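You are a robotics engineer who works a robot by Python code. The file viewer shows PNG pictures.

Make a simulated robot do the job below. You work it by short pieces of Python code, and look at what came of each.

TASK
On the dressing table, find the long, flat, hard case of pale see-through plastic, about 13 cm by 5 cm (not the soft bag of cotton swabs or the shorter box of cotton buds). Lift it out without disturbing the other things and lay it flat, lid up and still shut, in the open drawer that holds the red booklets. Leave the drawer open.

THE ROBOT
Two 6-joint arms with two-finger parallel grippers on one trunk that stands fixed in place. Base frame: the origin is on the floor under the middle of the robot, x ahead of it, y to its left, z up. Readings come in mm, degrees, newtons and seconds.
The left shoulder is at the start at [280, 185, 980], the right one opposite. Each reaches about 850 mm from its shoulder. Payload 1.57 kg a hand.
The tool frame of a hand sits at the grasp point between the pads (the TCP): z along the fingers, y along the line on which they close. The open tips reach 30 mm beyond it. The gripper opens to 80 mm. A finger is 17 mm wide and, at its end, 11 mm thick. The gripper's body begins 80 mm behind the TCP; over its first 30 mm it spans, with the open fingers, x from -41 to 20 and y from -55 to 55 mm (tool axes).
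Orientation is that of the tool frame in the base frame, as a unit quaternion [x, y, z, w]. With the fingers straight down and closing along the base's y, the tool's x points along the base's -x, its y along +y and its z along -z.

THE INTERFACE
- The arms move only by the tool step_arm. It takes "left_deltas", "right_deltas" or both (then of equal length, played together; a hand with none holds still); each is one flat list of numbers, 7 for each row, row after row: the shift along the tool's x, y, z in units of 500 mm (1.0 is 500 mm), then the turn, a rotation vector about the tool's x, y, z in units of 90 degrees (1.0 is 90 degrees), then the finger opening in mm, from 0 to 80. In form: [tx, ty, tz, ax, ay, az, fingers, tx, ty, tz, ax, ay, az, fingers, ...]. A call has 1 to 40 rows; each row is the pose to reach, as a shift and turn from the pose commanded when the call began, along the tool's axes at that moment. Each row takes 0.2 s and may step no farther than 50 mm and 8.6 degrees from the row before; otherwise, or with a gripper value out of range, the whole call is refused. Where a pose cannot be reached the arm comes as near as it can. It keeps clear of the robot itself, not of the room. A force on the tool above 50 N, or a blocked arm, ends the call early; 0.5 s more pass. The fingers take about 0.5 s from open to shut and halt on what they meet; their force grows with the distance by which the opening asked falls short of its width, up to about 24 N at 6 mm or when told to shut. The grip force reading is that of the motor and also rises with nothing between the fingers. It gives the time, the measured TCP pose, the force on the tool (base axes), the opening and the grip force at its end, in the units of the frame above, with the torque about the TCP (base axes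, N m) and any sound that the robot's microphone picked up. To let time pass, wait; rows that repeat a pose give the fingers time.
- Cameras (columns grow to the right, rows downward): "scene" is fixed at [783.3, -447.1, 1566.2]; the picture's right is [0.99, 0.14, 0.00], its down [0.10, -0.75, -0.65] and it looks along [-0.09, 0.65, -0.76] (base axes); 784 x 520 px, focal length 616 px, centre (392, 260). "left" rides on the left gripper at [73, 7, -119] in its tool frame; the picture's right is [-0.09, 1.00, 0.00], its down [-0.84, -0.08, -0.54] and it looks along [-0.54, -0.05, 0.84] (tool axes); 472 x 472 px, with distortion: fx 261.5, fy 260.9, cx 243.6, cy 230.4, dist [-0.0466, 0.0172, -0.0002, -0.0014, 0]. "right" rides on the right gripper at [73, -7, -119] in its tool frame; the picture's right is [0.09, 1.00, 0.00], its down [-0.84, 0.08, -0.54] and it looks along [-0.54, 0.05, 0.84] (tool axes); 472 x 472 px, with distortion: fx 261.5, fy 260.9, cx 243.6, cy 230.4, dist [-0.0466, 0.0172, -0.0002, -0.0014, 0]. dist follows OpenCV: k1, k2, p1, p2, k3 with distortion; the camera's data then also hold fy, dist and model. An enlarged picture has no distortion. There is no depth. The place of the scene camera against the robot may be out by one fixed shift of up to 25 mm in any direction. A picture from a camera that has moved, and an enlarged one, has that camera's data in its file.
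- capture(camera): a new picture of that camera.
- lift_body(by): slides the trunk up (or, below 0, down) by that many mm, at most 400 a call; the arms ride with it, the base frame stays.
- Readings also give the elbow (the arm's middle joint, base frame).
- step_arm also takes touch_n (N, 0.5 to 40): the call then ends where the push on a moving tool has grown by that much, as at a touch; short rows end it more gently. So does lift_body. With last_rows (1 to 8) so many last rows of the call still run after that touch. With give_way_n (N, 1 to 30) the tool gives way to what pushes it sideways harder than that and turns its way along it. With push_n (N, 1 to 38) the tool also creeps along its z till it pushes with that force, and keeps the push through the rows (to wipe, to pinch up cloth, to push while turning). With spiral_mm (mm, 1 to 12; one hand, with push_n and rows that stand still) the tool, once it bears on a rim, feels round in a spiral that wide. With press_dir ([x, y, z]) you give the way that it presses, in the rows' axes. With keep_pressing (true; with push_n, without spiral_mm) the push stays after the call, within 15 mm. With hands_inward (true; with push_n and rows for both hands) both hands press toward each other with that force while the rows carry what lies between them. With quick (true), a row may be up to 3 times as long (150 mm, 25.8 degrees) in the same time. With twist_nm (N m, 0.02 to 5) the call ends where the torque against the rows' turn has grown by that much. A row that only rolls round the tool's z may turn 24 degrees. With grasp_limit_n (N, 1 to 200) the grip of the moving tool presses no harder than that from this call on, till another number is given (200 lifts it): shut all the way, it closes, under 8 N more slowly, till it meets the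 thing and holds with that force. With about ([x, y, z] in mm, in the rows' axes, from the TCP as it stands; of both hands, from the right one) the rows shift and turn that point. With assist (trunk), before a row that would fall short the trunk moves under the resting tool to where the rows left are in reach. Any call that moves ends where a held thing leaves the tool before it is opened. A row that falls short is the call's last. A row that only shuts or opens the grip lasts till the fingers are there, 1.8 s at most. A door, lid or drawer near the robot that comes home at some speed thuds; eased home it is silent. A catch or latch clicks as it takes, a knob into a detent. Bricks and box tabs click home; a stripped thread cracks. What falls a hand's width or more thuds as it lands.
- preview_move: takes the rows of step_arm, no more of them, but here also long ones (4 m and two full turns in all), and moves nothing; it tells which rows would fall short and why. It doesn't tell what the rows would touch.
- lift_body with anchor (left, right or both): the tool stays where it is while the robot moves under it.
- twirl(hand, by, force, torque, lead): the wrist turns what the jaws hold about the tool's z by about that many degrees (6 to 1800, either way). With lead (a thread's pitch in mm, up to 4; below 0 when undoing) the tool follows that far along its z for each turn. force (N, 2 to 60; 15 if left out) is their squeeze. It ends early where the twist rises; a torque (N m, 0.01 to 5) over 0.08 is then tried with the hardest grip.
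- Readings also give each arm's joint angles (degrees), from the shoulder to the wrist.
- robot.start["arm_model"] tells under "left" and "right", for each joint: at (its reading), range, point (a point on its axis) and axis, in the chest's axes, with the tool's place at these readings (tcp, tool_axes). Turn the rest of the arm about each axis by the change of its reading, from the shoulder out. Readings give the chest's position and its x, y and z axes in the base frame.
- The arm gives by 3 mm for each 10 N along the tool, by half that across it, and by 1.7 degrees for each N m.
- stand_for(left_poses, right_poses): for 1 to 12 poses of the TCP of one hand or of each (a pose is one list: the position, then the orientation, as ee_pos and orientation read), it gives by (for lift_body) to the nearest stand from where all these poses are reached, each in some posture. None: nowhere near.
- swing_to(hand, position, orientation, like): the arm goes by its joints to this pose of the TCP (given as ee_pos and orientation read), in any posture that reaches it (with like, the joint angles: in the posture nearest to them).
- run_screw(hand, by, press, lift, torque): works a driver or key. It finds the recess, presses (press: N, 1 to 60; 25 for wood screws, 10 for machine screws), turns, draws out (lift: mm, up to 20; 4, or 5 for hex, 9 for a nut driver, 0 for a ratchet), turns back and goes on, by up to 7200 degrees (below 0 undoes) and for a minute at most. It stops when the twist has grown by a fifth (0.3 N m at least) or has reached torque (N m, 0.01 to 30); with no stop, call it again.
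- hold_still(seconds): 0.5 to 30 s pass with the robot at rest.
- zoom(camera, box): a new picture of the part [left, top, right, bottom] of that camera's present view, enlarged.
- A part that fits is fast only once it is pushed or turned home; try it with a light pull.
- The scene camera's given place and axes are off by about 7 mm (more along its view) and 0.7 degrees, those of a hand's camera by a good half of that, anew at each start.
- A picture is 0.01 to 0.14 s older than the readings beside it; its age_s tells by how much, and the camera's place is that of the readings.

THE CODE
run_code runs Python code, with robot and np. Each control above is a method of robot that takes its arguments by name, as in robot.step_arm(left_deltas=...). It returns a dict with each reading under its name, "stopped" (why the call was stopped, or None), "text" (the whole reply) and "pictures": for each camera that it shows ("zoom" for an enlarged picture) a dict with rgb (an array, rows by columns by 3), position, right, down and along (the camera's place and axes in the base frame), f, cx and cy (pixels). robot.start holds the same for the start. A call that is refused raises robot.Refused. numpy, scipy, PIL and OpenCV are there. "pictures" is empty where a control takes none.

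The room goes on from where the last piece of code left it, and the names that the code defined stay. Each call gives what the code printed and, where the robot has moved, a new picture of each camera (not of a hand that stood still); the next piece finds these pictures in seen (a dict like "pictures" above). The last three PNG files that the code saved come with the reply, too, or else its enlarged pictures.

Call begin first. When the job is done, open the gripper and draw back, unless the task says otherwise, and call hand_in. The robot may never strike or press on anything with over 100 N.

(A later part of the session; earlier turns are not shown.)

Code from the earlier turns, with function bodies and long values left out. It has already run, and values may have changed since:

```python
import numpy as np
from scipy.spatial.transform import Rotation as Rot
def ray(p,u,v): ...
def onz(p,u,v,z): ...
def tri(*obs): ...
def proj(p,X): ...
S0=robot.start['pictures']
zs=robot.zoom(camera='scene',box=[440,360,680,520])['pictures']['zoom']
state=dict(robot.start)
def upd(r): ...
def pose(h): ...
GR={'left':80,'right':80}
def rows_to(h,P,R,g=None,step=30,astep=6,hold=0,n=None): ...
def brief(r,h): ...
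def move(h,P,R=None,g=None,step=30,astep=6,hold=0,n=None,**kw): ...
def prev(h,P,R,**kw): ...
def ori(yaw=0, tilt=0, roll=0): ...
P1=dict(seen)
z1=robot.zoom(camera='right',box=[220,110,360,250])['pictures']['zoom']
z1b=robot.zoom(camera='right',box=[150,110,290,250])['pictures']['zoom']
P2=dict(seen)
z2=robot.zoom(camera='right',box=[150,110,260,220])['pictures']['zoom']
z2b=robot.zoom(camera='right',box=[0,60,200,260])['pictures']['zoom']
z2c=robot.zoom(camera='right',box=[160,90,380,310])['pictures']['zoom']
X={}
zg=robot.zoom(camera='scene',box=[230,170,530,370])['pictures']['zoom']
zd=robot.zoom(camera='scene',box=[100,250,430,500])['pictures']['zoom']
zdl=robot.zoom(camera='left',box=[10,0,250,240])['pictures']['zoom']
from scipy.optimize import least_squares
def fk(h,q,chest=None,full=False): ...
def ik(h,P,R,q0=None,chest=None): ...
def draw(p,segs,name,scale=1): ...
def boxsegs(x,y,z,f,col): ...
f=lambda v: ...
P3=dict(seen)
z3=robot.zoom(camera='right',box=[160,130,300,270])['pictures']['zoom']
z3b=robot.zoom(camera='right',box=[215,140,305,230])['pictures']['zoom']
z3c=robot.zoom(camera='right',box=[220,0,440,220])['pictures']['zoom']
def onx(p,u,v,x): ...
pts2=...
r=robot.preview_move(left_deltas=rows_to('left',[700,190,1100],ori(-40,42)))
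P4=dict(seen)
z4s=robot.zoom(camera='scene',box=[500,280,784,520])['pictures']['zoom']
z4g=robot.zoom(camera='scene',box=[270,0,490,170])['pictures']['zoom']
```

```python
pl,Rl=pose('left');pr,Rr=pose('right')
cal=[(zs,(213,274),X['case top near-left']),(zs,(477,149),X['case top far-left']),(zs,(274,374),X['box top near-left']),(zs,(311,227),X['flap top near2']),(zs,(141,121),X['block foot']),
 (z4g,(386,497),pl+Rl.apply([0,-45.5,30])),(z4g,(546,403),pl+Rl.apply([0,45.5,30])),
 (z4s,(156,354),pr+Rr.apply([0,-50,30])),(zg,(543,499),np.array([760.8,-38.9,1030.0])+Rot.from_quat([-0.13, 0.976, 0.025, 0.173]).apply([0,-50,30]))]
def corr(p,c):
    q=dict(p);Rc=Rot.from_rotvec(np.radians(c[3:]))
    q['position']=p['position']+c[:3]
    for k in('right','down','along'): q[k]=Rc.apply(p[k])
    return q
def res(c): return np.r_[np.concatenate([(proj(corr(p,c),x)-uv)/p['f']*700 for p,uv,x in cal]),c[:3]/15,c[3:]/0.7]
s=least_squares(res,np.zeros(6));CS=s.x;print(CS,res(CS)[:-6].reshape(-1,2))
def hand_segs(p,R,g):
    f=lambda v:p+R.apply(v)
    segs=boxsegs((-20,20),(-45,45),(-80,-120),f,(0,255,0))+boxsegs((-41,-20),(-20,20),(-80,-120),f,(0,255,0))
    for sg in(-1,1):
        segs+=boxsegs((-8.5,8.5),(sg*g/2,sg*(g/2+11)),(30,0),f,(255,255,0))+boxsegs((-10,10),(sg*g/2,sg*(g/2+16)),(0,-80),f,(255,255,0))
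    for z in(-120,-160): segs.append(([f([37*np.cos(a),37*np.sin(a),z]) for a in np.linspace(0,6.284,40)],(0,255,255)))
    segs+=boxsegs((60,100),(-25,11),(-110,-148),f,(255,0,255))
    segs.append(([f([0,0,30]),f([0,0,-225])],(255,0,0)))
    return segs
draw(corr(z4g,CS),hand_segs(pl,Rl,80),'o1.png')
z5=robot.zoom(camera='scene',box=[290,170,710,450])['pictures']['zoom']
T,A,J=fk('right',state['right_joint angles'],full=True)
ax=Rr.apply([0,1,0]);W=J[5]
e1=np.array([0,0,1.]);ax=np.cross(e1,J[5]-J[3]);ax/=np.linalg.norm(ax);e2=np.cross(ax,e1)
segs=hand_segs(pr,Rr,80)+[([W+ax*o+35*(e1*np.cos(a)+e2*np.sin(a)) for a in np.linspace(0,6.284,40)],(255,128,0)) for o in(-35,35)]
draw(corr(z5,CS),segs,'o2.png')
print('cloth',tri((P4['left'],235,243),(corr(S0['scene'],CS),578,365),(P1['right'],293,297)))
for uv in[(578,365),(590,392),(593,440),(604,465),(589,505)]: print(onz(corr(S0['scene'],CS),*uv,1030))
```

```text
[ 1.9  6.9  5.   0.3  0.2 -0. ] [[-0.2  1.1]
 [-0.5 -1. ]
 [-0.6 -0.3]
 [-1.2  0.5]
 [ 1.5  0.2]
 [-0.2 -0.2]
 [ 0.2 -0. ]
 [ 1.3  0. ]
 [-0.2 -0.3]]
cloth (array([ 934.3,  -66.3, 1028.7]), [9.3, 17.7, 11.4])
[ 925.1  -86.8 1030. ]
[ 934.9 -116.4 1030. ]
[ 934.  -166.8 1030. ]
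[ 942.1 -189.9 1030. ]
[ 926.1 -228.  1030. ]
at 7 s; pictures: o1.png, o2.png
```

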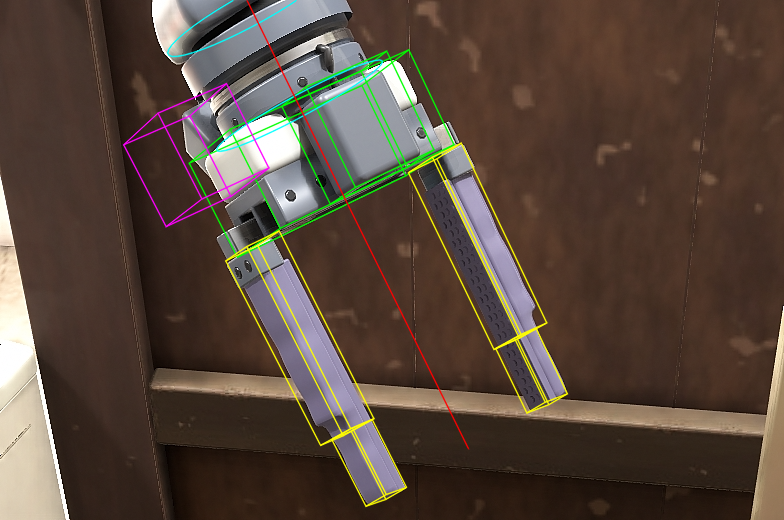

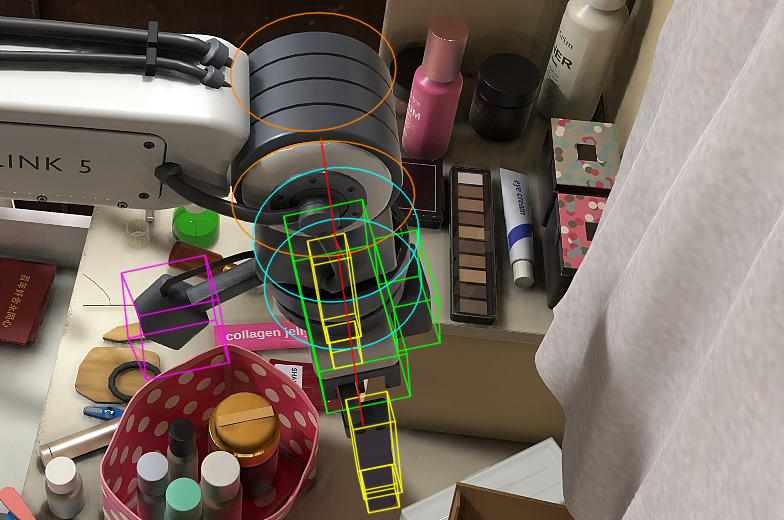

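```python
from scipy.spatial import cKDTree
def quad(a,b,c,d,st=3):
    a,b,c,d=[np.array(v,float) for v in(a,b,c,d)]
    n=int(max(np.linalg.norm(b-a),np.linalg.norm(c-d))/st)+2;m=int(max(np.linalg.norm(d-a),np.linalg.norm(c-b))/st)+2
    u,v=np.meshgrid(np.linspace(0,1,n),np.linspace(0,1,m));u=u.reshape(-1,1);v=v.reshape(-1,1)
    return (1-v)*((1-u)*a+u*b)+v*((1-u)*d+u*c)
def boxpts(x,y,z,st=3):
    o=[]
    for zz in z:o.append(quad([x[0],y[0],zz],[x[1],y[0],zz],[x[1],y[1],zz],[x[0],y[1],zz],st))
    for xx in x:o.append(quad([xx,y[0],z[0]],[xx,y[1],z[0]],[xx,y[1],z[1]],[xx,y[0],z[1]],st))
    for yy in y:o.append(quad([x[0],yy,z[0]],[x[1],yy,z[0]],[x[1],yy,z[1]],[x[0],yy,z[1]],st))
    return np.vstack(o)
def cyl(r,z0,z1,st=4):
    a,z=np.meshgrid(np.linspace(0,2*np.pi,int(6.3*r/st)),np.linspace(z0,z1,int(abs(z1-z0)/st)+2))
    return np.c_[r*np.cos(a.ravel()),r*np.sin(a.ravel()),z.ravel()]
def handpts(g):
    o=[boxpts((-20,20),(-45,45),(-80,-120),4),boxpts((-41,-20),(-20,20),(-80,-120),4),cyl(37,-120,-160),cyl(36,-160,-225),boxpts((60,100),(-25,11),(-110,-148),4),boxpts((35,62),(-15,8),(-125,-160),4)]
    for sg in(-1,1): o+=[boxpts((-8.5,8.5),(sg*g/2,sg*(g/2+11)),(30,0),4),boxpts((-10,10),(sg*g/2,sg*(g/2+16)),(0,-90),4)]
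    return np.vstack(o)
rim=[onz(P3['right'],u,v,856) for u,v in[(246,0),(254,60),(264,100),(290,120),(316,134),(345,127),(380,108),(405,80),(417,40),(418,0)]]
print(np.array(rim))
OB={'flap':quad([897,-134,856],[986,-147,858],[988,-116,917],[900,-106,915],2),
'box':np.vstack([quad([897,-134,758],[986,-147,758],[986,-147,858],[897,-134,856]),quad([897,-134,758],[881,-266,758],[881,-266,856],[897,-134,856])]),
'block':np.vstack([boxpts((855,1025),(18,290),(758,890),4),boxpts((846,1025),(11,290),(890,903),4),boxpts((950,1025),(12,130),(903,982),4),boxpts((860,950),(20,130),(903,930),4)]),
'wall':quad([1024,-300,758],[1024,20,758],[1024,20,1100],[1024,-300,1100],4),
'cloth':quad([922,-55,1025],[922,-450,1025],[922,-450,1400],[922,-55,1400],4),
'pouch':np.vstack([quad(a,b,[b[0],b[1],790],[a[0],a[1],790]) for a,b in zip(rim[:-1],rim[1:])]+[boxpts((690,790),(-140,-20),(850,872),5)])}
TR={k:cKDTree(v) for k,v in OB.items()}
def clear(P,R,g,q=None,chest=None,keys=None):
    pts_=P+R.apply(handpts(g))
    if q is not None:
        T,A,J=fk('right',q,chest,full=True);W=J[5]
        fa=J[5]-J[3];fa/=np.linalg.norm(fa);tz=R.apply([0,0,1]);ax=np.cross(fa,tz);ax/=np.linalg.norm(ax);e2=np.cross(ax,fa)
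        c=cyl(35,-40,40);pts_=np.vstack([pts_,W+c[:,:1]*fa+c[:,1:2]*e2+c[:,2:]*ax])
    return {k:round(float(t.query(pts_)[0].min()),1) for k,t in TR.items() if keys is None or k in keys}
CC=np.array([953.6,-43.4]);HD=33.1;ZT=759
def grasp(s,th,roll=0,lean=0,gap=2.5,hd=None):
    if hd is None: hd=HD
    h=np.array([np.cos(np.radians(HD)),np.sin(np.radians(HD)),0])
    R=Rot.from_rotvec(h*np.radians(lean))*ori(hd,th,roll)
    tip=np.r_[CC,ZT+gap+8.5*np.sin(np.radians(th))]+s*h
    return tip-R.apply([0,0,30]),R
for roll in(0,180):
  for s_ in(-20,0,15):
    for th in(16,20,24,28):
        P,R=grasp(s_,th,roll)
        q,e=ik('right',P,R,[-8,70,0,30,0,60,-25 if roll==0 else 155])
        print(roll,s_,th,'err %.1f'%e,q,clear(P,R,62,q))
```

```text
[[ 746.3 -142.5  856. ]
 [ 780.6 -122.5  856. ]
 [ 807.2 -102.   856. ]
 [ 815.2  -71.1  856. ]
 [ 818.4  -40.3  856. ]
 [ 801.7  -17.1  856. ]
 [ 774.2    3.4  856. ]
 [ 746.6    8.3  856. ]
 [ 720.    -3.9  856. ]
 [ 700.8  -21.9  856. ]]
0 -20 16 err 0.0 [ -8.7  67.8   0.   41.3   7.9  56.5 -27.9] {'flap': 0.3, 'box': 19.6, 'block': 32.3, 'wall': 57.4, 'cloth': 9.5, 'pouch': 24.8}
0 -20 20 err 0.0 [ -8.   63.5   0.   51.4  11.4  47.4 -31.5] {'flap': 0.3, 'box': 14.3, 'block': 32.9, 'wall': 57.6, 'cloth': 26.0, 'pouch': 18.1}
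0 -20 24 err 0.0 [ -7.3  60.5   0.   59.1  16.1  39.7 -36.3] {'flap': 0.3, 'box': 9.3, 'block': 33.0, 'wall': 57.7, 'cloth': 40.5, 'pouch': 8.9}
0 -20 28 err 0.0 [ -6.6  58.2   0.   65.6  22.7  32.9 -43.1] {'flap': 0.6, 'box': 4.2, 'block': 33.1, 'wall': 57.9, 'cloth': 52.1, 'pouch': 1.1}
0 0 16 err 0.0 [ -9.4  79.    0.   17.7   6.8  68.7 -25.3] {'flap': 1.4, 'box': 31.8, 'block': 21.4, 'wall': 40.6, 'cloth': 1.2, 'pouch': 31.8}
0 0 20 err 0.0 [ -8.8  69.3   0.   39.3  10.1  53.5 -29. ] {'flap': 0.5, 'box': 27.1, 'block': 21.9, 'wall': 40.8, 'cloth': 10.8, 'pouch': 24.3}
0 0 24 err 0.0 [ -8.2  64.9   0.   49.7  14.2  44.3 -33.3] {'flap': 0.6, 'box': 21.8, 'block': 22.0, 'wall': 41.0, 'cloth': 26.0, 'pouch': 20.4}
0 0 28 err 0.0 [ -7.5  62.    0.   57.5  19.9  36.6 -39.2] {'flap': 0.5, 'box': 16.2, 'block': 22.1, 'wall': 41.2, 'cloth': 38.2, 'pouch': 14.3}
0 15 16 err 9.6 [-10.   81.4   0.   13.1   6.6  69.2 -24.5] {'flap': 4.7, 'box': 28.7, 'block': 13.2, 'wall': 28.1, 'cloth': 0.4, 'pouch': 41.0}
0 15 20 err 0.0 [ -9.4  76.8   0.   23.3   9.   61.7 -26.7] {'flap': 4.9, 'box': 25.4, 'block': 13.8, 'wall': 28.3, 'cloth': 0.3, 'pouch': 33.8}
0 15 24 err 0.0 [ -8.7  69.2   0.   40.6  12.9  48.8 -31. ] {'flap': 0.7, 'box': 23.0, 'block': 13.8, 'wall': 28.4, 'cloth': 15.4, 'pouch': 26.8}
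0 15 28 err 0.0 [ -8.1  65.3   0.   50.3  18.   40.  -36.3] {'flap': 0.2, 'box': 21.7, 'block': 13.9, 'wall': 28.6, 'cloth': 27.9, 'pouch': 21.2}
180 -20 16 err 0.0 [ -8.7  67.8   0.   41.4   7.9  56.4 152.1] {'flap': 0.2, 'box': 19.6, 'block': 14.1, 'wall': 33.0, 'cloth': 9.5, 'pouch': 51.8}
180 -20 20 err 0.0 [ -8.   63.5   0.   51.4  11.4  47.4 148.5] {'flap': 0.3, 'box': 14.3, 'block': 20.2, 'wall': 42.6, 'cloth': 26.0, 'pouch': 45.5}
180 -20 24 err 0.0 [ -7.3  60.5   0.   59.1  16.1  39.7 143.7] {'flap': 0.6, 'box': 9.3, 'block': 26.7, 'wall': 52.3, 'cloth': 40.5, 'pouch': 39.5}
180 -20 28 err 0.0 [ -6.6  58.2   0.   65.6  22.7  32.9 136.9] {'flap': 0.4, 'box': 4.2, 'block': 33.1, 'wall': 57.9, 'cloth': 52.2, 'pouch': 33.0}
180 0 16 err 0.0 [ -9.4  78.9   0.   17.9   6.8  68.6 154.7] {'flap': 1.4, 'box': 32.1, 'block': 3.4, 'wall': 16.3, 'cloth': 1.1, 'pouch': 66.9}
180 0 20 err 0.0 [ -8.8  69.2   0.   39.3  10.1  53.5 151. ] {'flap': 0.5, 'box': 27.1, 'block': 9.3, 'wall': 25.8, 'cloth': 10.8, 'pouch': 60.1}
180 0 24 err 0.0 [ -8.2  64.9   0.   49.7  14.2  44.3 146.7] {'flap': 0.6, 'box': 21.8, 'block': 15.7, 'wall': 35.6, 'cloth': 26.0, 'pouch': 52.8}
180 0 28 err 0.0 [ -7.5  62.    0.   57.5  19.9  36.6 140.8] {'flap': 0.3, 'box': 16.2, 'block': 22.1, 'wall': 41.2, 'cloth': 38.2, 'pouch': 45.7}
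180 15 16 err 9.6 [-10.   81.4   0.   13.1   6.6  69.2 155.5] {'flap': 10.0, 'box': 41.8, 'block': 0.7, 'wall': 4.0, 'cloth': 0.4, 'pouch': 78.3}
180 15 20 err 0.0 [ -9.4  76.8   0.   23.4   9.   61.7 153.3] {'flap': 4.8, 'box': 36.6, 'block': 2.0, 'wall': 13.3, 'cloth': 0.3, 'pouch': 71.3}
180 15 24 err 0.0 [ -8.7  69.2   0.   40.6  12.9  48.8 149. ] {'flap': 0.7, 'box': 31.2, 'block': 7.6, 'wall': 23.1, 'cloth': 15.4, 'pouch': 63.8}
180 15 28 err 0.0 [ -8.1  65.3   0.   50.3  18.   40.  143.7] {'flap': 0.7, 'box': 25.5, 'block': 13.9, 'wall': 28.6, 'cloth': 28.0, 'pouch': 55.8}
at 7 s; pictures: none, as the robot has not moved
```

```python
out=[]
for roll in(0,180):
 for hd in(8,13,18,23,28):
  for s_ in(-30,-20,-10,0,10):
    for th in(14,17,20,23,26):
      for lean in(0,-3):
        P,R=grasp(s_,th,roll,lean=lean,hd=hd)
        q,e=ik('right',P,R,[-8,70,0,30,0,60,-15 if roll==0 else 165])
        if e>0.5 or q[3]<20: continue
        c=clear(P,R,68,q);out.append((min(c.values()),roll,hd,s_,th,lean,q,c))
for roll in(0,180):
 for hd in(8,13,18,23,28):
  for lean in(0,-3):
    o=sorted([x for x in out if x[1]==roll and x[2]==hd and x[5]==lean],key=lambda x:-x[0])[:2]
    for x in o: print(*x)
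print(grasp(0,20,0,lean=-3)[1].apply([0,0,-100]),grasp(0,20,0,lean=0)[1].apply([0,0,-100]))
```

```text
9.2 0 8 -10 17 0 [-11.9  67.7   0.   41.7  -1.4  53.6   4.6] {'flap': 9.2, 'box': 32.3, 'block': 16.2, 'wall': 64.5, 'cloth': 10.9, 'pouch': 12.6}
6.2 0 8 10 20 0 [-12.7  70.4   0.   36.9  -2.   52.8   5.6] {'flap': 19.5, 'box': 43.9, 'block': 6.6, 'wall': 47.9, 'cloth': 8.3, 'pouch': 6.2}
10.6 0 8 -10 17 -3 [-13.1  66.4   0.   45.   -5.4  50.8   7.4] {'flap': 14.4, 'box': 36.1, 'block': 12.3, 'wall': 64.6, 'cloth': 16.5, 'pouch': 10.6}
9.8 0 8 -20 14 -3 [-12.6  67.2   0.   42.5  -4.7  55.3   6.5] {'flap': 9.8, 'box': 31.0, 'block': 16.7, 'wall': 72.8, 'cloth': 11.9, 'pouch': 12.1}
7.5 0 13 10 20 0 [-12.   70.3   0.   37.2   0.5  52.6  -1.2] {'flap': 15.1, 'box': 41.5, 'block': 7.5, 'wall': 44.2, 'cloth': 8.0, 'pouch': 7.6}
5.8 0 13 0 20 0 [-11.6  66.9   0.   44.3   0.6  48.8  -1.7] {'flap': 10.0, 'box': 35.0, 'block': 12.9, 'wall': 52.5, 'cloth': 15.8, 'pouch': 5.8}
10.5 0 13 -10 17 -3 [-12.4  66.3   0.   45.1  -3.2  50.6   0.7] {'flap': 10.9, 'box': 34.3, 'block': 14.6, 'wall': 60.8, 'cloth': 16.1, 'pouch': 10.5}
8.3 0 13 0 17 -3 [-12.8  69.6   0.   38.1  -3.2  54.2   0.8] {'flap': 15.1, 'box': 40.9, 'block': 9.1, 'wall': 52.5, 'cloth': 8.3, 'pouch': 9.6}
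7.7 0 18 10 20 0 [-11.3  70.5   0.   36.7   2.9  53.   -8.1] {'flap': 11.4, 'box': 39.4, 'block': 8.7, 'wall': 40.5, 'cloth': 7.7, 'pouch': 10.2}
5.6 0 18 0 20 0 [-10.9  67.1   0.   44.    3.2  49.2  -8.8] {'flap': 5.6, 'box': 32.8, 'block': 14.2, 'wall': 48.9, 'cloth': 15.3, 'pouch': 6.0}
7.5 0 18 0 17 -3 [-12.2  69.7   0.   37.8  -1.2  54.5  -5.7] {'flap': 11.4, 'box': 39.5, 'block': 11.7, 'wall': 48.9, 'cloth': 7.5, 'pouch': 10.3}
6.7 0 18 -10 17 -3 [-11.8  66.4   0.   44.9  -1.1  50.8  -6.1] {'flap': 6.7, 'box': 33.0, 'block': 17.2, 'wall': 57.3, 'cloth': 15.4, 'pouch': 10.5}
6.7 0 23 10 20 0 [-10.5  71.1   0.   35.5   5.2  54.  -14.8] {'flap': 8.3, 'box': 36.9, 'block': 10.3, 'wall': 37.1, 'cloth': 6.7, 'pouch': 15.7}
5.7 0 23 10 23 0 [-10.3  66.9   0.   45.1   6.9  45.7 -16.6] {'flap': 5.7, 'box': 33.7, 'block': 11.1, 'wall': 37.3, 'cloth': 19.7, 'pouch': 9.8}
9.0 0 23 10 20 -3 [-11.6  69.2   0.   39.6   1.6  50.5 -12.7] {'flap': 12.4, 'box': 41.0, 'block': 9.0, 'wall': 37.2, 'cloth': 11.1, 'pouch': 11.5}
6.4 0 23 0 17 -3 [-11.5  70.1   0.   36.9   0.8  55.2 -12.2] {'flap': 8.6, 'box': 37.7, 'block': 13.7, 'wall': 45.5, 'cloth': 6.4, 'pouch': 13.3}
5.6 0 28 10 20 0 [ -9.9  72.    0.   33.5   7.4  55.6 -21.3] {'flap': 5.6, 'box': 34.9, 'block': 12.2, 'wall': 33.9, 'cloth': 5.6, 'pouch': 22.6}
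1.2 0 28 0 17 0 [ -9.9  73.3   0.   30.1   6.   60.6 -20.4] {'flap': 2.2, 'box': 31.9, 'block': 16.9, 'wall': 42.1, 'cloth': 1.2, 'pouch': 22.8}
9.4 0 28 10 20 -3 [-10.9  69.9   0.   38.1   4.   51.8 -19.5] {'flap': 9.6, 'box': 39.1, 'block': 10.9, 'wall': 34.0, 'cloth': 9.4, 'pouch': 18.6}
7.3 0 28 10 23 -3 [-10.6  66.2   0.   46.8   6.   44.1 -21.5] {'flap': 7.3, 'box': 35.5, 'block': 11.7, 'wall': 34.1, 'cloth': 22.0, 'pouch': 13.0}
9.4 180 18 10 23 0 [-11.1  66.5   0.   46.1   3.8  44.6 170.9] {'flap': 10.2, 'box': 36.7, 'block': 9.4, 'wall': 23.2, 'cloth': 20.5, 'pouch': 54.5}
9.4 180 18 10 26 0 [-11.   63.6   0.   53.3   5.1  37.4 169.6] {'flap': 9.4, 'box': 33.8, 'block': 9.7, 'wall': 31.6, 'cloth': 33.8, 'pouch': 47.8}
6.6 180 18 -10 26 -3 [-11.3  58.6   0.   64.3   0.9  30.2 172. ] {'flap': 6.6, 'box': 25.3, 'block': 19.3, 'wall': 53.1, 'cloth': 53.9, 'pouch': 29.5}
3.2 180 18 -30 26 -3 [-10.6  55.1   0.   71.7   1.8  26.3 170.5] {'flap': 3.2, 'box': 15.1, 'block': 30.3, 'wall': 69.9, 'cloth': 57.5, 'pouch': 15.5}
6.8 180 23 10 20 0 [-10.6  71.    0.   35.5   5.2  54.  165.2] {'flap': 8.3, 'box': 36.9, 'block': 9.0, 'wall': 15.4, 'cloth': 6.8, 'pouch': 62.5}
5.8 180 23 10 23 0 [-10.3  66.9   0.   45.2   6.9  45.6 163.4] {'flap': 5.8, 'box': 33.7, 'block': 11.1, 'wall': 23.4, 'cloth': 19.7, 'pouch': 56.3}
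8.4 180 23 10 26 -3 [-11.1  63.    0.   54.8   4.6  35.7 164.3] {'flap': 9.1, 'box': 34.5, 'block': 8.4, 'wall': 36.4, 'cloth': 37.0, 'pouch': 45.8}
6.6 180 23 0 20 -3 [-11.3  66.1   0.   46.3   1.9  47.  166.7] {'flap': 6.6, 'box': 34.5, 'block': 7.3, 'wall': 28.5, 'cloth': 18.9, 'pouch': 51.1}
5.6 180 28 10 20 0 [ -9.9  72.    0.   33.6   7.4  55.6 158.7] {'flap': 5.6, 'box': 34.9, 'block': 6.4, 'wall': 16.3, 'cloth': 5.7, 'pouch': 64.7}
1.2 180 28 0 17 0 [ -9.9  73.2   0.   30.2   6.   60.5 159.6] {'flap': 2.2, 'box': 31.9, 'block': 7.7, 'wall': 17.0, 'cloth': 1.2, 'pouch': 62.8}
3.8 180 28 0 20 -3 [-10.6  66.6   0.   45.    4.4  48.2 159.7] {'flap': 3.8, 'box': 32.6, 'block': 4.8, 'wall': 29.4, 'cloth': 17.2, 'pouch': 53.4}
3.7 180 28 10 26 -3 [-10.2  63.5   0.   53.5   8.6  37.3 155.8] {'flap': 3.7, 'box': 31.8, 'block': 7.2, 'wall': 34.3, 'cloth': 35.2, 'pouch': 48.7}
[-31.3 -14.6  93.8] [-28.7 -18.7  94. ]
at 7 s; pictures: none, as the robot has not moved
```

```python
import functools
_hp=handpts
handpts=functools.lru_cache(None)(_hp)
out=[]
for hd in(27,29,31,33):
  for lean in(-2,-4,-6):
   for s_ in(-5,0,5,10,15):
    for th in(18,20,22,24):
        P,R=grasp(s_,th,0,lean=lean,hd=hd)
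        q,e=ik('right',P,R,[-8,70,0,30,0,60,-15])
        if e>0.5 or q[3]<20: continue
        c=clear(P,R,61,q);out.append((min(c.values()),0,hd,s_,th,lean,q,c))
for hd in(27,29,31,33):
  for lean in(-2,-4,-6):
    o=sorted([x for x in out if x[2]==hd and x[5]==lean],key=lambda x:-x[0])[:2]
    for x in o: print(*x)
```

```text
10.2 0 27 15 22 -2 [-10.7  69.3   0.   39.9   5.7  49.  -19.6] {'flap': 10.2, 'box': 38.8, 'block': 11.9, 'wall': 32.1, 'cloth': 13.0, 'pouch': 17.9}
8.3 0 27 10 20 -2 [-10.7  70.4   0.   37.1   4.7  52.7 -18.8] {'flap': 8.7, 'box': 38.1, 'block': 14.2, 'wall': 36.2, 'cloth': 8.3, 'pouch': 18.4}
11.4 0 27 10 20 -4 [-11.4  69.2   0.   39.7   2.3  50.4 -17.4] {'flap': 11.5, 'box': 40.8, 'block': 13.0, 'wall': 36.2, 'cloth': 11.4, 'pouch': 15.8}
11.4 0 27 15 24 -4 [-11.2  66.    0.   47.6   4.5  41.9 -19.4] {'flap': 11.5, 'box': 39.4, 'block': 11.5, 'wall': 32.3, 'cloth': 24.3, 'pouch': 11.4}
10.2 0 27 0 18 -6 [-12.1  67.5   0.   43.   -1.   50.  -15.4] {'flap': 10.2, 'box': 39.6, 'block': 12.9, 'wall': 44.7, 'cloth': 14.1, 'pouch': 11.0}
10.2 0 27 5 18 -6 [-12.2  69.2   0.   39.4  -1.   51.9 -15.2] {'flap': 13.1, 'box': 42.8, 'block': 10.2, 'wall': 40.5, 'cloth': 10.2, 'pouch': 13.7}
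8.7 0 29 15 22 -2 [-10.4  69.7   0.   39.1   6.8  49.8 -22.4] {'flap': 8.7, 'box': 35.1, 'block': 12.7, 'wall': 30.9, 'cloth': 12.4, 'pouch': 21.0}
7.5 0 29 10 20 -2 [-10.4  70.7   0.   36.2   5.6  53.4 -21.5] {'flap': 7.7, 'box': 36.7, 'block': 14.9, 'wall': 35.0, 'cloth': 7.5, 'pouch': 21.4}
11.8 0 29 15 22 -4 [-11.1  68.6   0.   41.6   4.3  47.5 -21. ] {'flap': 11.8, 'box': 38.6, 'block': 11.8, 'wall': 31.0, 'cloth': 14.9, 'pouch': 18.3}
10.5 0 29 10 20 -4 [-11.2  69.5   0.   39.    3.3  51.  -20.1] {'flap': 10.5, 'box': 40.2, 'block': 13.9, 'wall': 35.1, 'cloth': 10.6, 'pouch': 18.8}
11.7 0 29 15 24 -6 [-11.5  65.5   0.   48.8   2.9  40.6 -20.5] {'flap': 13.0, 'box': 41.2, 'block': 11.7, 'wall': 31.3, 'cloth': 26.1, 'pouch': 11.8}
11.6 0 29 10 22 -6 [-11.6  66.1   0.   46.9   1.8  43.8 -19.6] {'flap': 11.6, 'box': 40.5, 'block': 13.4, 'wall': 35.4, 'cloth': 21.7, 'pouch': 12.5}
6.8 0 31 10 20 -2 [-10.2  71.2   0.   35.3   6.5  54.2 -24.1] {'flap': 6.8, 'box': 33.4, 'block': 15.7, 'wall': 33.9, 'cloth': 7.0, 'pouch': 24.6}
6.8 0 31 15 22 -2 [-10.1  70.1   0.   38.2   7.7  50.6 -25.1] {'flap': 6.8, 'box': 31.4, 'block': 13.6, 'wall': 29.8, 'cloth': 11.6, 'pouch': 24.2}
10.7 0 31 15 22 -4 [-10.8  68.9   0.   40.8   5.4  48.3 -23.8] {'flap': 10.7, 'box': 34.9, 'block': 12.7, 'wall': 29.9, 'cloth': 14.0, 'pouch': 21.6}
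9.5 0 31 10 20 -4 [-10.9  69.9   0.   38.2   4.2  51.8 -22.8] {'flap': 9.5, 'box': 36.9, 'block': 14.9, 'wall': 34.0, 'cloth': 9.6, 'pouch': 21.9}
12.3 0 31 10 20 -6 [-11.6  68.7   0.   40.7   1.7  49.5 -21.3] {'flap': 12.3, 'box': 40.4, 'block': 12.7, 'wall': 34.2, 'cloth': 12.6, 'pouch': 19.3}
12.0 0 31 15 22 -6 [-11.5  67.9   0.   43.1   2.8  46.2 -22.2] {'flap': 13.5, 'box': 38.4, 'block': 12.0, 'wall': 30.1, 'cloth': 16.8, 'pouch': 18.9}
6.0 0 33 10 20 -2 [ -9.9  71.7   0.   34.2   7.3  55.1 -26.6] {'flap': 6.0, 'box': 30.1, 'block': 16.6, 'wall': 32.8, 'cloth': 6.0, 'pouch': 27.8}
5.1 0 33 15 22 -2 [ -9.8  70.6   0.   37.1   8.7  51.6 -27.8] {'flap': 5.1, 'box': 27.7, 'block': 14.1, 'wall': 28.7, 'cloth': 10.6, 'pouch': 27.6}
9.3 0 33 15 22 -4 [-10.5  69.4   0.   39.8   6.4  49.2 -26.5] {'flap': 9.3, 'box': 31.2, 'block': 13.5, 'wall': 28.8, 'cloth': 13.1, 'pouch': 25.0}
8.5 0 33 10 20 -4 [-10.6  70.3   0.   37.2   5.   52.6 -25.4] {'flap': 8.6, 'box': 33.5, 'block': 15.7, 'wall': 32.9, 'cloth': 8.5, 'pouch': 25.2}
12.4 0 33 15 22 -6 [-11.2  68.3   0.   42.2   3.9  47.  -25. ] {'flap': 12.4, 'box': 34.7, 'block': 12.9, 'wall': 29.0, 'cloth': 15.7, 'pouch': 22.4}
11.4 0 33 10 20 -6 [-11.4  69.1   0.   39.9   2.6  50.3 -24. ] {'flap': 11.4, 'box': 37.0, 'block': 14.4, 'wall': 33.1, 'cloth': 11.6, 'pouch': 22.6}
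at 7 s; pictures: none, as the robot has not moved
```

```python
r=robot.preview_move(left_deltas=rows_to('left',[540,110,980],ori(-60,-8)));print(r['text'])
if 'fall short' not in r['text']:
    move('left',[540,110,980],ori(-60,-8))
```

```text
every row is in reach
t 9.7 stopped None pos [540.2, 109.5, 979.7] q [0.499, 0.863, 0.038, -0.063] F [0.2, -0.7, -0.5] M [-0.02, 0.01, -0.03] w 79.9 gf 0.0 J [-20.6, -2.3, 0.0, 120.6, -5.8, 68.1, -37.1] elbow [299.4, 176.3, 1307.4] chest [280.4, 1.0, 979.9]
at 10 s; pictures: scene, left
```

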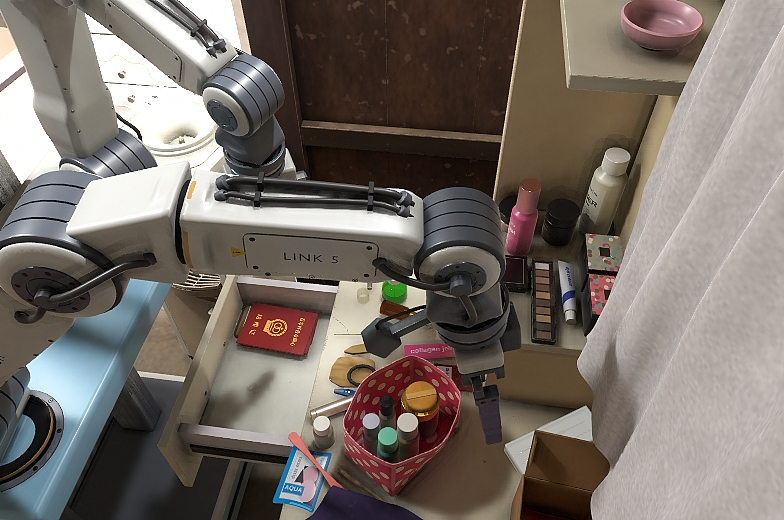

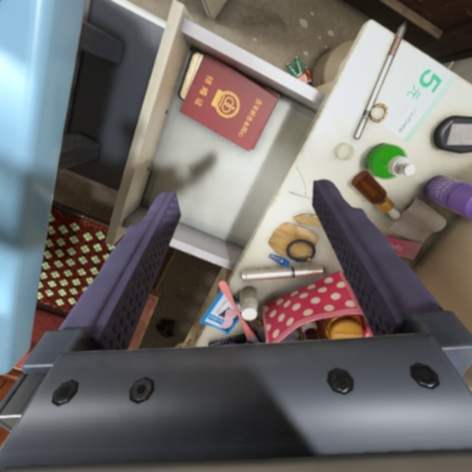

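```python
P5=dict(seen)
z5d=robot.zoom(camera='left',box=[80,0,360,280])['pictures']['zoom']
zdc=corr(zd,CS)
```

```text
at 10 s; pictures: 040_zoom.png
```

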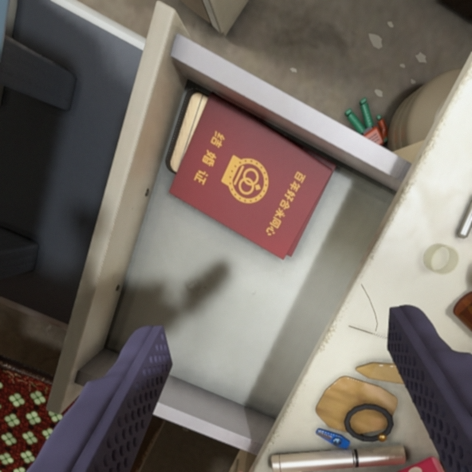

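```python
D={'right wall front top inner':[(zdc,215,361),(zdl,33,41),(z5d,80,371)],'screw1':[(zdc,268,298),(zdl,154,41),(z5d,118,288)],'screw2':[(zdc,307,197),(zdl,257,28),(z5d,147,191)],
'book c1':[(zdc,332,193),(zdl,274,51),(z5d,169,192)],'book c2':[(zdc,472,219),(zdl,297,200),(z5d,283,259)],'book c3':[(zdc,505,131),(z5d,333,171)],'left wall front top inner':[(zdc,335,66),(z5d,171,55)],
'front panel top left inner':[(zdc,335,37),(z5d,175,8)],'front panel top right outer':[(zdc,168,408),(z5d,49,410)],'speck':[(zdl,256,188),(z5d,253,293)],'floor corner':[(zdl,86,52),(z5d,105,347)],'needle tip':[(zdc,535,176),(zdl,275,288),(z5d,349,327)]}
for k,o in D.items(): print(k,*tri(*o))
for z in(635,640): print(z,'right wall foot',onz(zdl,86,52,z),onz(zdl,160,243,z),onz(z5d,172,376,z),onz(z5d,275,418,z))
print('table edge',onz(z5d,470,57,759),onz(z5d,350,300,759),onz(z5d,255,465,759))
print('right wall top',onz(z5d,160,403,700),onz(z5d,262,443,700))
print('trunk front',onz(P5['left'],85,0,870),onz(P5['left'],30,340,870),onz(corr(S0['scene'],CS),205,210,870))
for hd in(0,30,45,60,75,90,-90,-60):
  for dz in(0,-100,60):
    h=np.array([np.cos(np.radians(hd)),np.sin(np.radians(hd)),0])
    R=Rot.from_rotvec(h*np.radians(-3.5))*ori(hd,21.5);P=np.array([505,20,645])+13*h-R.apply([0,0,30])
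    q,e=ik('right',P,R,[-40,60,0,130,0,-10,-hd+40],chest=np.array([280.4,1,980+dz]))
    print(hd,dz,q,round(e,1))
```

```text
right wall front top inner [407.3 -67.  719.1] [3.4, 4.3, 1.3]
screw1 [407.8  11.3 670.6] [3.6, 3.4, 1.5]
screw2 [407.3 108.2 668.5] [4.0, 4.2, 2.7]
book c1 [425.  116.8 664.4] [4.3, 4.3, 1.4]
book c2 [548.5 106.1 665.8] [4.3, 4.6, 1.8]
book c3 [558.5 198.8 664.4] [2.0, 2.0]
left wall front top inner [409.7 212.2 714.9] [2.7, 2.7]
front panel top left inner [404.7 237.5 723.1] [1.5, 1.5]
front panel top right outer [ 395.9 -110.7  733.4] [1.7, 1.7]
speck [531.8  65.  670.3] [2.1, 2.1]
floor corner [405.2 -66.4 650.7] [2.1, 2.1]
needle tip [613.8  91.7 762.3] [2.3, 3.4, 1.2]
635 right wall foot [401.3 -77.4 635. ] [577.  -77.7 635. ] [485.9 -74.3 635. ] [621.9 -74.2 635. ]
640 right wall foot [402.1 -74.5 640. ] [576.4 -74.9 640. ] [486.3 -71.8 640. ] [620.8 -71.8 640. ]
table edge [599.6 286.4 759. ] [605.3 112.3 759. ] [599.1 -68.2 759. ]
right wall top [489.1 -77.1 700. ] [607.9 -76.7 700. ]
trunk front [381.3 180.2 870. ] [ 377.9 -197.1  870. ] [382.1 232.9 870. ]
0 0 [-56.6  47.6   0.  140.3  50.2 -26.    7.1] 0.0
0 -100 [-56.6  25.4   0.  143.9  93.3 -19.7 -39.3] 0.0
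0 60 [-56.6  60.2   0.  134.8  40.9 -31.   17.7] 0.0
30 0 [-50.   48.1   0.  146.3  18.1 -35.1   2.6] 0.0
30 -100 [-50.2  23.8   0.  147.   53.2 -13.1 -34.4] 12.2
30 60 [-50.   61.5   0.  140.4  15.4 -42.2   6.1] 0.0
45 0 [-45.   48.4   0.  147.    5.5 -36.6  -5.7] 2.8
45 -100 [-45.   23.4   0.  147.   20.5  -9.5 -21.4] 17.7
45 60 [-45.   62.    0.  141.6   4.6 -45.2  -4.5] 0.0
60 0 [-39.4  48.4   0.  147.   -7.4 -36.5 -14.5] 2.8
60 -100 [-39.4  23.4   0.  147.  -27.1  -9.8   6.1] 17.7
60 60 [-39.5  62.    0.  141.6  -6.1 -45.1 -16.1] 0.0
75 0 [-34.4  48.1   0.  146.3 -20.  -34.8 -22.8] 0.0
75 -100 [-34.3  23.8   0.  147.  -57.5 -13.6  16.8] 12.1
75 60 [-34.4  61.5   0.  140.4 -17.  -41.9 -26.6] 0.0
90 0 [-30.4  47.8   0.  143.7 -34.7 -30.3 -27.3] 0.0
90 -100 [-30.4  24.3   0.  147.  -73.5 -17.5  14.5] 2.1
90 60 [-30.4  60.9   0.  138.  -28.8 -36.6 -34.3] 0.0
-90 0 [-49.9  50.9   0.  117.3 -21.   32.4 159.1] 0.0
-90 -100 [-49.9  34.6   0.  120.3 -15.8  45.1 152.4] 0.0
-90 60 [-49.9  61.1   0.  112.7 -24.8  27.2 163.5] 0.0
-60 0 [-55.   49.4   0.  123.6 -44.2  26.2 157.4] 0.0
-60 -100 [-55.   31.9   0.  126.7 149.8 -37.8 -39.1] 0.0
-60 60 [-55.   60.2   0.  118.8 125.7 -22.3 -11.5] 0.0
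at 10 s; pictures: none, as the robot has not moved
```

```python
r=robot.preview_move(left_deltas=rows_to('left',[600,260,1100],ori(-35,20)));print(r['text'])
if 'fall short' not in r['text']:
    move('left',[600,260,1100],ori(-35,20))
PG,RG=grasp(13,21.5,0,lean=-3.5,hd=30.5,gap=4.5)
print(PG,RG.as_quat()*100)
hp=PG+RG.apply(handpts(62));print('lowest',hp[:,2].min())
hh=np.array([np.cos(np.radians(HD)),np.sin(np.radians(HD)),0]);nn=np.array([-hh[1],hh[0],0])
cp=boxpts((-67,67),(-24,24),(0,18),4);casepts=np.r_[CC,ZT]+cp[:,:1]*hh+cp[:,1:2]*nn+cp[:,2:]*[0,0,1]
def evalp(d,withcase=True):
    P=PG+d;q,e=ik('right',P,RG,[-10,65,0,45,4,48,-22])
    c=clear(P,RG,62,q)
    cc={k:round(float(t.query(casepts+d)[0].min()),1) for k,t in TR.items()}
    return c,cc,q,e
path=[np.zeros(3)]
print(evalp(path[0]))
for dz in range(10,200,10):
    best=None
    for dx in(0,-3,-6,-9,-13):
        for dy in(-3,0,3):
            d=path[-1]+[dx,dy,10];c,cc,q,e=evalp(d)
            if e>.5: continue
            v=np.array(list(c.values())+[x+ (6 if k in('wall','block') else 0) for k,x in cc.items()])
            sc=-np.sum(np.exp(-v/6))
            if best is None or sc>best[0]: best=(sc,d,c,cc,q)
    path.append(best[1]);print(best[1],best[2],'case',best[3])
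```

```text
every row is in reach
t 11.6 stopped None pos [600.7, 261.9, 1098.8] q [0.296, 0.939, -0.058, 0.168] F [-0.1, -0.4, -0.1] M [-0.02, 0.0, 0.02] w 79.9 gf 0.1 J [25.6, -7.8, 0.0, 104.8, 18.7, 73.8, -64.3] elbow [271.4, 181.9, 1310.9] chest [280.4, 1.0, 979.9]
[954.1 -40.5 794.4] [-26.4  94.6   2.   18.9]
lowest 760.9225099320482
({'flap': 8.6, 'box': 36.4, 'block': 13.2, 'wall': 31.6, 'cloth': 11.9, 'pouch': 21.6}, {'flap': 86.8, 'box': 35.5, 'block': 4.8, 'wall': 1.3, 'cloth': 248.0, 'pouch': 68.9}, array([-10.7,  68.9,   0. ,  40.2,   5.4,  49.4, -23.2]), 5.6995022567781205e-11)
[-13.   3.  10.] {'flap': 5.4, 'box': 43.7, 'block': 10.2, 'wall': 44.6, 'cloth': 19.6, 'pouch': 15.5} case {'flap': 78.3, 'box': 36.9, 'block': 2.6, 'wall': 14.2, 'cloth': 238.0, 'pouch': 54.5}
[-26.   3.  20.] {'flap': 6.0, 'box': 47.2, 'block': 10.3, 'wall': 57.6, 'cloth': 30.9, 'pouch': 16.9} case {'flap': 70.7, 'box': 38.9, 'block': 2.0, 'wall': 27.2, 'cloth': 228.0, 'pouch': 41.5}
[-39.   0.  30.] {'flap': 9.4, 'box': 45.2, 'block': 13.2, 'wall': 70.5, 'cloth': 40.7, 'pouch': 17.2} case {'flap': 64.7, 'box': 42.3, 'block': 4.7, 'wall': 40.2, 'cloth': 218.0, 'pouch': 28.9}
[-52.  -3.  40.] {'flap': 10.8, 'box': 42.4, 'block': 16.1, 'wall': 83.5, 'cloth': 49.4, 'pouch': 27.0} case {'flap': 61.0, 'box': 46.9, 'block': 7.9, 'wall': 53.2, 'cloth': 208.0, 'pouch': 16.3}
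[-52.  -3.  50.] {'flap': 10.1, 'box': 44.4, 'block': 15.7, 'wall': 83.5, 'cloth': 45.1, 'pouch': 37.0} case {'flap': 55.1, 'box': 46.9, 'block': 7.8, 'wall': 53.2, 'cloth': 198.0, 'pouch': 16.3}
[-55.  -3.  60.] {'flap': 11.2, 'box': 45.9, 'block': 14.2, 'wall': 86.5, 'cloth': 44.2, 'pouch': 47.0} case {'flap': 52.1, 'box': 48.5, 'block': 7.8, 'wall': 56.2, 'cloth': 188.0, 'pouch': 13.3}
[-55.  -3.  70.] {'flap': 10.4, 'box': 47.9, 'block': 12.8, 'wall': 86.5, 'cloth': 39.6, 'pouch': 55.3} case {'flap': 48.6, 'box': 48.5, 'block': 7.7, 'wall': 56.2, 'cloth': 178.0, 'pouch': 13.3}
[-55.  -6.  80.] {'flap': 8.1, 'box': 47.6, 'block': 14.3, 'wall': 86.5, 'cloth': 31.8, 'pouch': 57.5} case {'flap': 42.8, 'box': 46.0, 'block': 10.7, 'wall': 56.2, 'cloth': 168.0, 'pouch': 13.6}
[-55.  -6.  90.] {'flap': 9.7, 'box': 52.1, 'block': 12.7, 'wall': 86.5, 'cloth': 25.6, 'pouch': 61.2} case {'flap': 39.3, 'box': 46.0, 'block': 10.7, 'wall': 56.2, 'cloth': 158.0, 'pouch': 13.6}
[-55.  -6. 100.] {'flap': 11.7, 'box': 55.6, 'block': 12.3, 'wall': 86.5, 'cloth': 21.7, 'pouch': 65.4} case {'flap': 35.9, 'box': 46.1, 'block': 10.7, 'wall': 56.2, 'cloth': 148.0, 'pouch': 13.9}
[-55.  -9. 110.] {'flap': 10.5, 'box': 55.4, 'block': 15.4, 'wall': 86.5, 'cloth': 18.2, 'pouch': 69.2} case {'flap': 30.1, 'box': 45.4, 'block': 7.3, 'wall': 56.2, 'cloth': 138.0, 'pouch': 19.0}
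[-61.  -9. 120.] {'flap': 11.7, 'box': 59.0, 'block': 16.3, 'wall': 92.5, 'cloth': 20.3, 'pouch': 67.9} case {'flap': 29.7, 'box': 52.1, 'block': 7.0, 'wall': 62.2, 'cloth': 128.0, 'pouch': 24.3}
[-74. -12. 130.] {'flap': 12.6, 'box': 61.0, 'block': 19.1, 'wall': 105.5, 'cloth': 29.0, 'pouch': 61.2} case {'flap': 30.6, 'box': 61.0, 'block': 9.8, 'wall': 75.2, 'cloth': 118.0, 'pouch': 26.5}
[-87. -15. 140.] {'flap': 17.0, 'box': 65.8, 'block': 22.4, 'wall': 118.5, 'cloth': 40.2, 'pouch': 58.5} case {'flap': 34.2, 'box': 70.6, 'block': 12.7, 'wall': 88.2, 'cloth': 108.1, 'pouch': 28.1}
[-100.  -18.  150.] {'flap': 21.4, 'box': 74.0, 'block': 28.7, 'wall': 131.5, 'cloth': 53.2, 'pouch': 60.4} case {'flap': 38.7, 'box': 80.4, 'block': 16.8, 'wall': 101.2, 'cloth': 98.3, 'pouch': 37.0}
[-113.  -21.  160.] {'flap': 31.6, 'box': 84.8, 'block': 38.1, 'wall': 144.5, 'cloth': 66.2, 'pouch': 59.3} case {'flap': 43.5, 'box': 90.6, 'block': 24.7, 'wall': 114.2, 'cloth': 89.1, 'pouch': 47.0}
[-126.  -24.  170.] {'flap': 45.4, 'box': 97.2, 'block': 51.2, 'wall': 157.5, 'cloth': 77.2, 'pouch': 62.4} case {'flap': 49.9, 'box': 100.9, 'block': 30.7, 'wall': 127.2, 'cloth': 82.1, 'pouch': 57.0}
[-139.  -27.  180.] {'flap': 60.6, 'box': 110.8, 'block': 65.9, 'wall': 170.5, 'cloth': 85.9, 'pouch': 69.4} case {'flap': 57.7, 'box': 111.4, 'block': 35.0, 'wall': 140.2, 'cloth': 78.0, 'pouch': 67.0}
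[-152.  -30.  190.] {'flap': 76.4, 'box': 125.0, 'block': 81.3, 'wall': 183.5, 'cloth': 94.5, 'pouch': 78.9} case {'flap': 66.4, 'box': 121.9, 'block': 44.1, 'wall': 153.2, 'cloth': 77.4, 'pouch': 77.0}
at 12 s; pictures: scene, left
```

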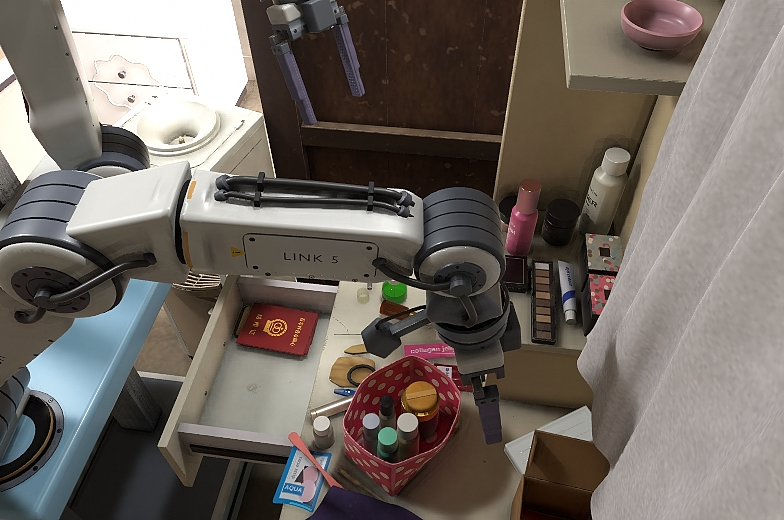

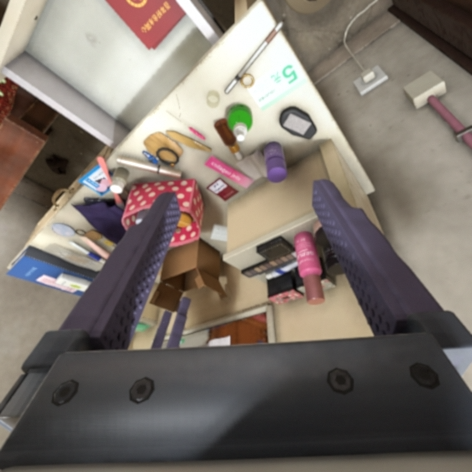

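```python
from scipy.optimize import minimize
TC=cKDTree(casepts)
caseT=RG.inv().apply(casepts-PG)
def pose_of(dz,x):
    return PG+[x[0],x[1],dz], Rot.from_euler('z',x[2],degrees=True)*RG
wc=cyl(35,-40,40,6)
def fast(P,R,g,held):
    pts_=P+R.apply(handpts(g)[::2]);W=P+R.apply([0,0,-225]);a=np.array([W[0]-280,W[1]+185,0]);a/=np.linalg.norm(a);ax=np.array([-a[1],a[0],0])
    wp=W+wc[:,:1]*a+wc[:,1:2]*[0,0,1]+wc[:,2:]*ax
    d={k:t.query(np.vstack([pts_,wp]) if k=='cloth' else pts_,distance_upper_bound=60)[0].min() for k,t in TR.items()}
    if held:
        cpp=P+R.apply(caseT[::2])
        for k,t in TR.items(): d['c_'+k]=t.query(cpp,distance_upper_bound=60)[0].min()+(5 if k in('wall','block') else 0)
    else: d['case']=TC.query(pts_,distance_upper_bound=60)[0].min()+4
    return {k:round(float(min(v,60)),1) for k,v in d.items()}
def plan(held,g):
    xs=[np.zeros(3)];zs_=[0]
    for dz in list(range(8,170,8)):
        x0=xs[-1]
        def cost(x):
            d=fast(*pose_of(dz,x),g,held)
            return np.log(np.sum(np.exp(-np.array(list(d.values()))/5)))+0.0015*((x[0]-x0[0])**2+(x[1]-x0[1])**2)+0.004*(x[2]-x0[2])**2
        s=minimize(cost,x0,method='Nelder-Mead',options=dict(initial_simplex=np.vstack([x0,x0+np.diag([-5,-2,-2])]),xatol=.3,fatol=.003,maxfev=70))
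        xs.append(s.x);zs_.append(dz);d=fast(*pose_of(dz,s.x),g,held);print(dz,s.x,{k:v for k,v in d.items() if v<25})
    return zs_,xs
import time;t0=time.time()
DN=plan(False,62);print(time.time()-t0)
UP=plan(True,46)
```

```text
8 [-1.8  0.1 -5. ] {'flap': 7.3, 'block': 12.0, 'cloth': 10.4, 'pouch': 18.7, 'case': 9.6}
16 [-4.3  0.6 -7.3] {'flap': 7.0, 'block': 9.5, 'cloth': 11.8, 'pouch': 21.6, 'case': 9.9}
24 [-8.9  0.6 -8.5] {'flap': 8.3, 'block': 8.9, 'cloth': 16.1, 'case': 16.5}
32 [-10.3   0.2  -9.2] {'flap': 9.2, 'block': 9.3, 'cloth': 16.6, 'case': 24.4}
40 [-14.8  -0.   -9.2] {'flap': 9.6, 'block': 9.4, 'cloth': 18.0}
48 [-16.9  -0.8  -9.4] {'flap': 9.7, 'block': 9.4, 'cloth': 17.0}
56 [-20.2  -2.   -9.5] {'flap': 10.0, 'block': 9.7, 'cloth': 17.1}
64 [-25.5  -3.7  -7.9] {'flap': 10.9, 'block': 11.2, 'cloth': 17.6}
72 [-29.2  -4.2  -4.9] {'flap': 10.9, 'block': 11.8, 'cloth': 17.4}
80 [-34.2  -4.2  -1.7] {'flap': 11.7, 'block': 12.1, 'cloth': 18.5}
88 [-36.9  -4.3   3.1] {'flap': 13.4, 'block': 12.7, 'cloth': 15.3}
96 [-48.8  -5.2   7. ] {'flap': 13.9, 'block': 13.8, 'cloth': 15.8}
104 [-57.4  -5.4  11.6] {'flap': 16.2, 'block': 15.8, 'cloth': 19.8}
112 [-66.6  -6.3  16.6] {'flap': 18.5, 'block': 18.6, 'cloth': 22.6}
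120 [-76.6  -8.7  23.4] {'flap': 21.1, 'block': 21.3}
128 [-96.3  -7.7  33.3] {}
136 [-105.1   -8.3   37.9] {}
144 [-111.5   -9.4   40.5] {}
152 [-118.3  -10.1   41.5] {}
160 [-127.3   -9.6   43. ] {}
168 [-130.6   -9.6   42.7] {}
18.293264627456665
8 [-7.7  1.5 -3.8] {'flap': 7.4, 'block': 11.5, 'cloth': 15.6, 'pouch': 15.7, 'c_block': 11.3, 'c_wall': 13.2}
16 [-18.9  -1.8 -10.3] {'flap': 9.6, 'block': 10.4, 'pouch': 14.9, 'c_block': 20.0, 'c_wall': 23.9}
24 [-20.7  -3.2 -12.7] {'flap': 10.6, 'block': 10.7, 'pouch': 17.0, 'c_block': 23.7}
32 [-22.7  -4.5 -15.1] {'flap': 11.3, 'block': 11.2, 'pouch': 21.5}
40 [-30.2  -4.5 -17.9] {'flap': 14.6, 'block': 13.8}
48 [-36.2  -4.5 -19.3] {'flap': 16.6, 'block': 16.7}
56 [-37.7  -7.6 -22.3] {'flap': 19.9, 'block': 18.9}
64 [-36.6  -8.1 -23.6] {'flap': 19.5, 'block': 19.1}
72 [-37.1  -8.5 -25.7] {'flap': 19.5, 'block': 19.3}
80 [-39.   -8.8 -29.1] {'flap': 19.9, 'block': 19.6}
88 [-41.7  -8.9 -30.6] {'flap': 19.8, 'block': 20.0, 'cloth': 21.8, 'c_pouch': 24.7}
96 [-45.   -8.4 -31.3] {'flap': 19.9, 'block': 19.9, 'cloth': 20.6, 'c_pouch': 21.4}
104 [-47.1  -7.7 -32.6] {'flap': 20.1, 'block': 19.4, 'cloth': 19.8, 'c_pouch': 20.9}
112 [-51.7  -7.4 -32.9] {'flap': 19.7, 'block': 19.8, 'cloth': 21.1, 'c_pouch': 21.4}
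120 [-58.4  -6.9 -32.6] {'flap': 20.2, 'block': 20.1, 'cloth': 24.4, 'c_pouch': 24.6}
128 [-66.   -6.1 -31.3] {'flap': 24.7, 'block': 23.1}
136 [-70.3  -5.4 -31.1] {'block': 24.6}
144 [-73.9  -5.4 -30.7] {'flap': 24.7}
152 [-86.1  -6.  -32.1] {}
160 [-93.7  -6.4 -31.1] {}
168 [-101.2   -8.2  -28.8] {}
at 12 s; pictures: none, as the robot has not moved
```

```python
def UPp(dz):
    x=np.array([np.interp(dz,UP[0],np.array(UP[1])[:,i]) for i in range(3)]);return pose_of(dz,x)
def DNp(dz):
    x=np.array([np.interp(dz,DN[0],np.array(DN[1])[:,i]) for i in range(3)]);return pose_of(dz,x)
def path_rows(h,poses,gs):
    p0,R0=pose(h);rows=[]
    for (P,R),g in zip(poses,gs):
        rows+=list(R0.inv().apply(np.array(P)-p0)/500)+list((R0.inv()*R).as_rotvec(degrees=True)/90)+[g]
    return [float(x) for x in rows]
def follow(h,poses,g=None,**kw):
    if g is None: g=GR[h]
    gs=g if hasattr(g,'__len__') else [g]*len(poses)
    r=upd(robot.step_arm(**{h+'_deltas':path_rows(h,poses,gs)},**kw));GR[h]=gs[-1];brief(r,h);return r
P,R=UPp(168);print(P)
move('right',P+[-15,0,35],R,step=20,astep=4)
move('right',P,R,step=15,hold=1)
z6=robot.zoom(camera='right',box=[140,130,350,340])['pictures']['zoom']
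p,R=pose('right');f=lambda v:p+R.apply(v)
segs=[]
for sg in(-1,1): segs+=boxsegs((-8.5,8.5),(sg*40,sg*51),(30,0),f,(255,255,0))
draw(z6,segs,'o1.png',2)
```

```text
[852.9 -48.7 962.4]
t 13.0 stopped None pos [838.1, -47.9, 997.3] q [-0.021, 0.982, -0.03, 0.185] F [0.1, -0.6, -0.1] M [-0.01, 0.03, 0.05] w 80.0 gf 0.0 J [-17.4, 32.5, 0.0, 70.6, -10.7, 57.7, 19.0] elbow [477.3, -123.2, 1236.5] chest [280.4, 1.0, 979.9]
t 13.9 stopped None pos [850.3, -47.6, 963.2] q [-0.017, 0.982, -0.026, 0.188] F [0.6, -0.6, 0.1] M [0.0, -0.02, 0.02] w 80.0 gf 0.1 J [-16.7, 35.8, 0.0, 71.8, -10.7, 52.7, 19.9] elbow [490.8, -118.9, 1226.4] chest [280.4, 1.0, 979.9]
at 14 s; pictures: scene, right, o1.png
```

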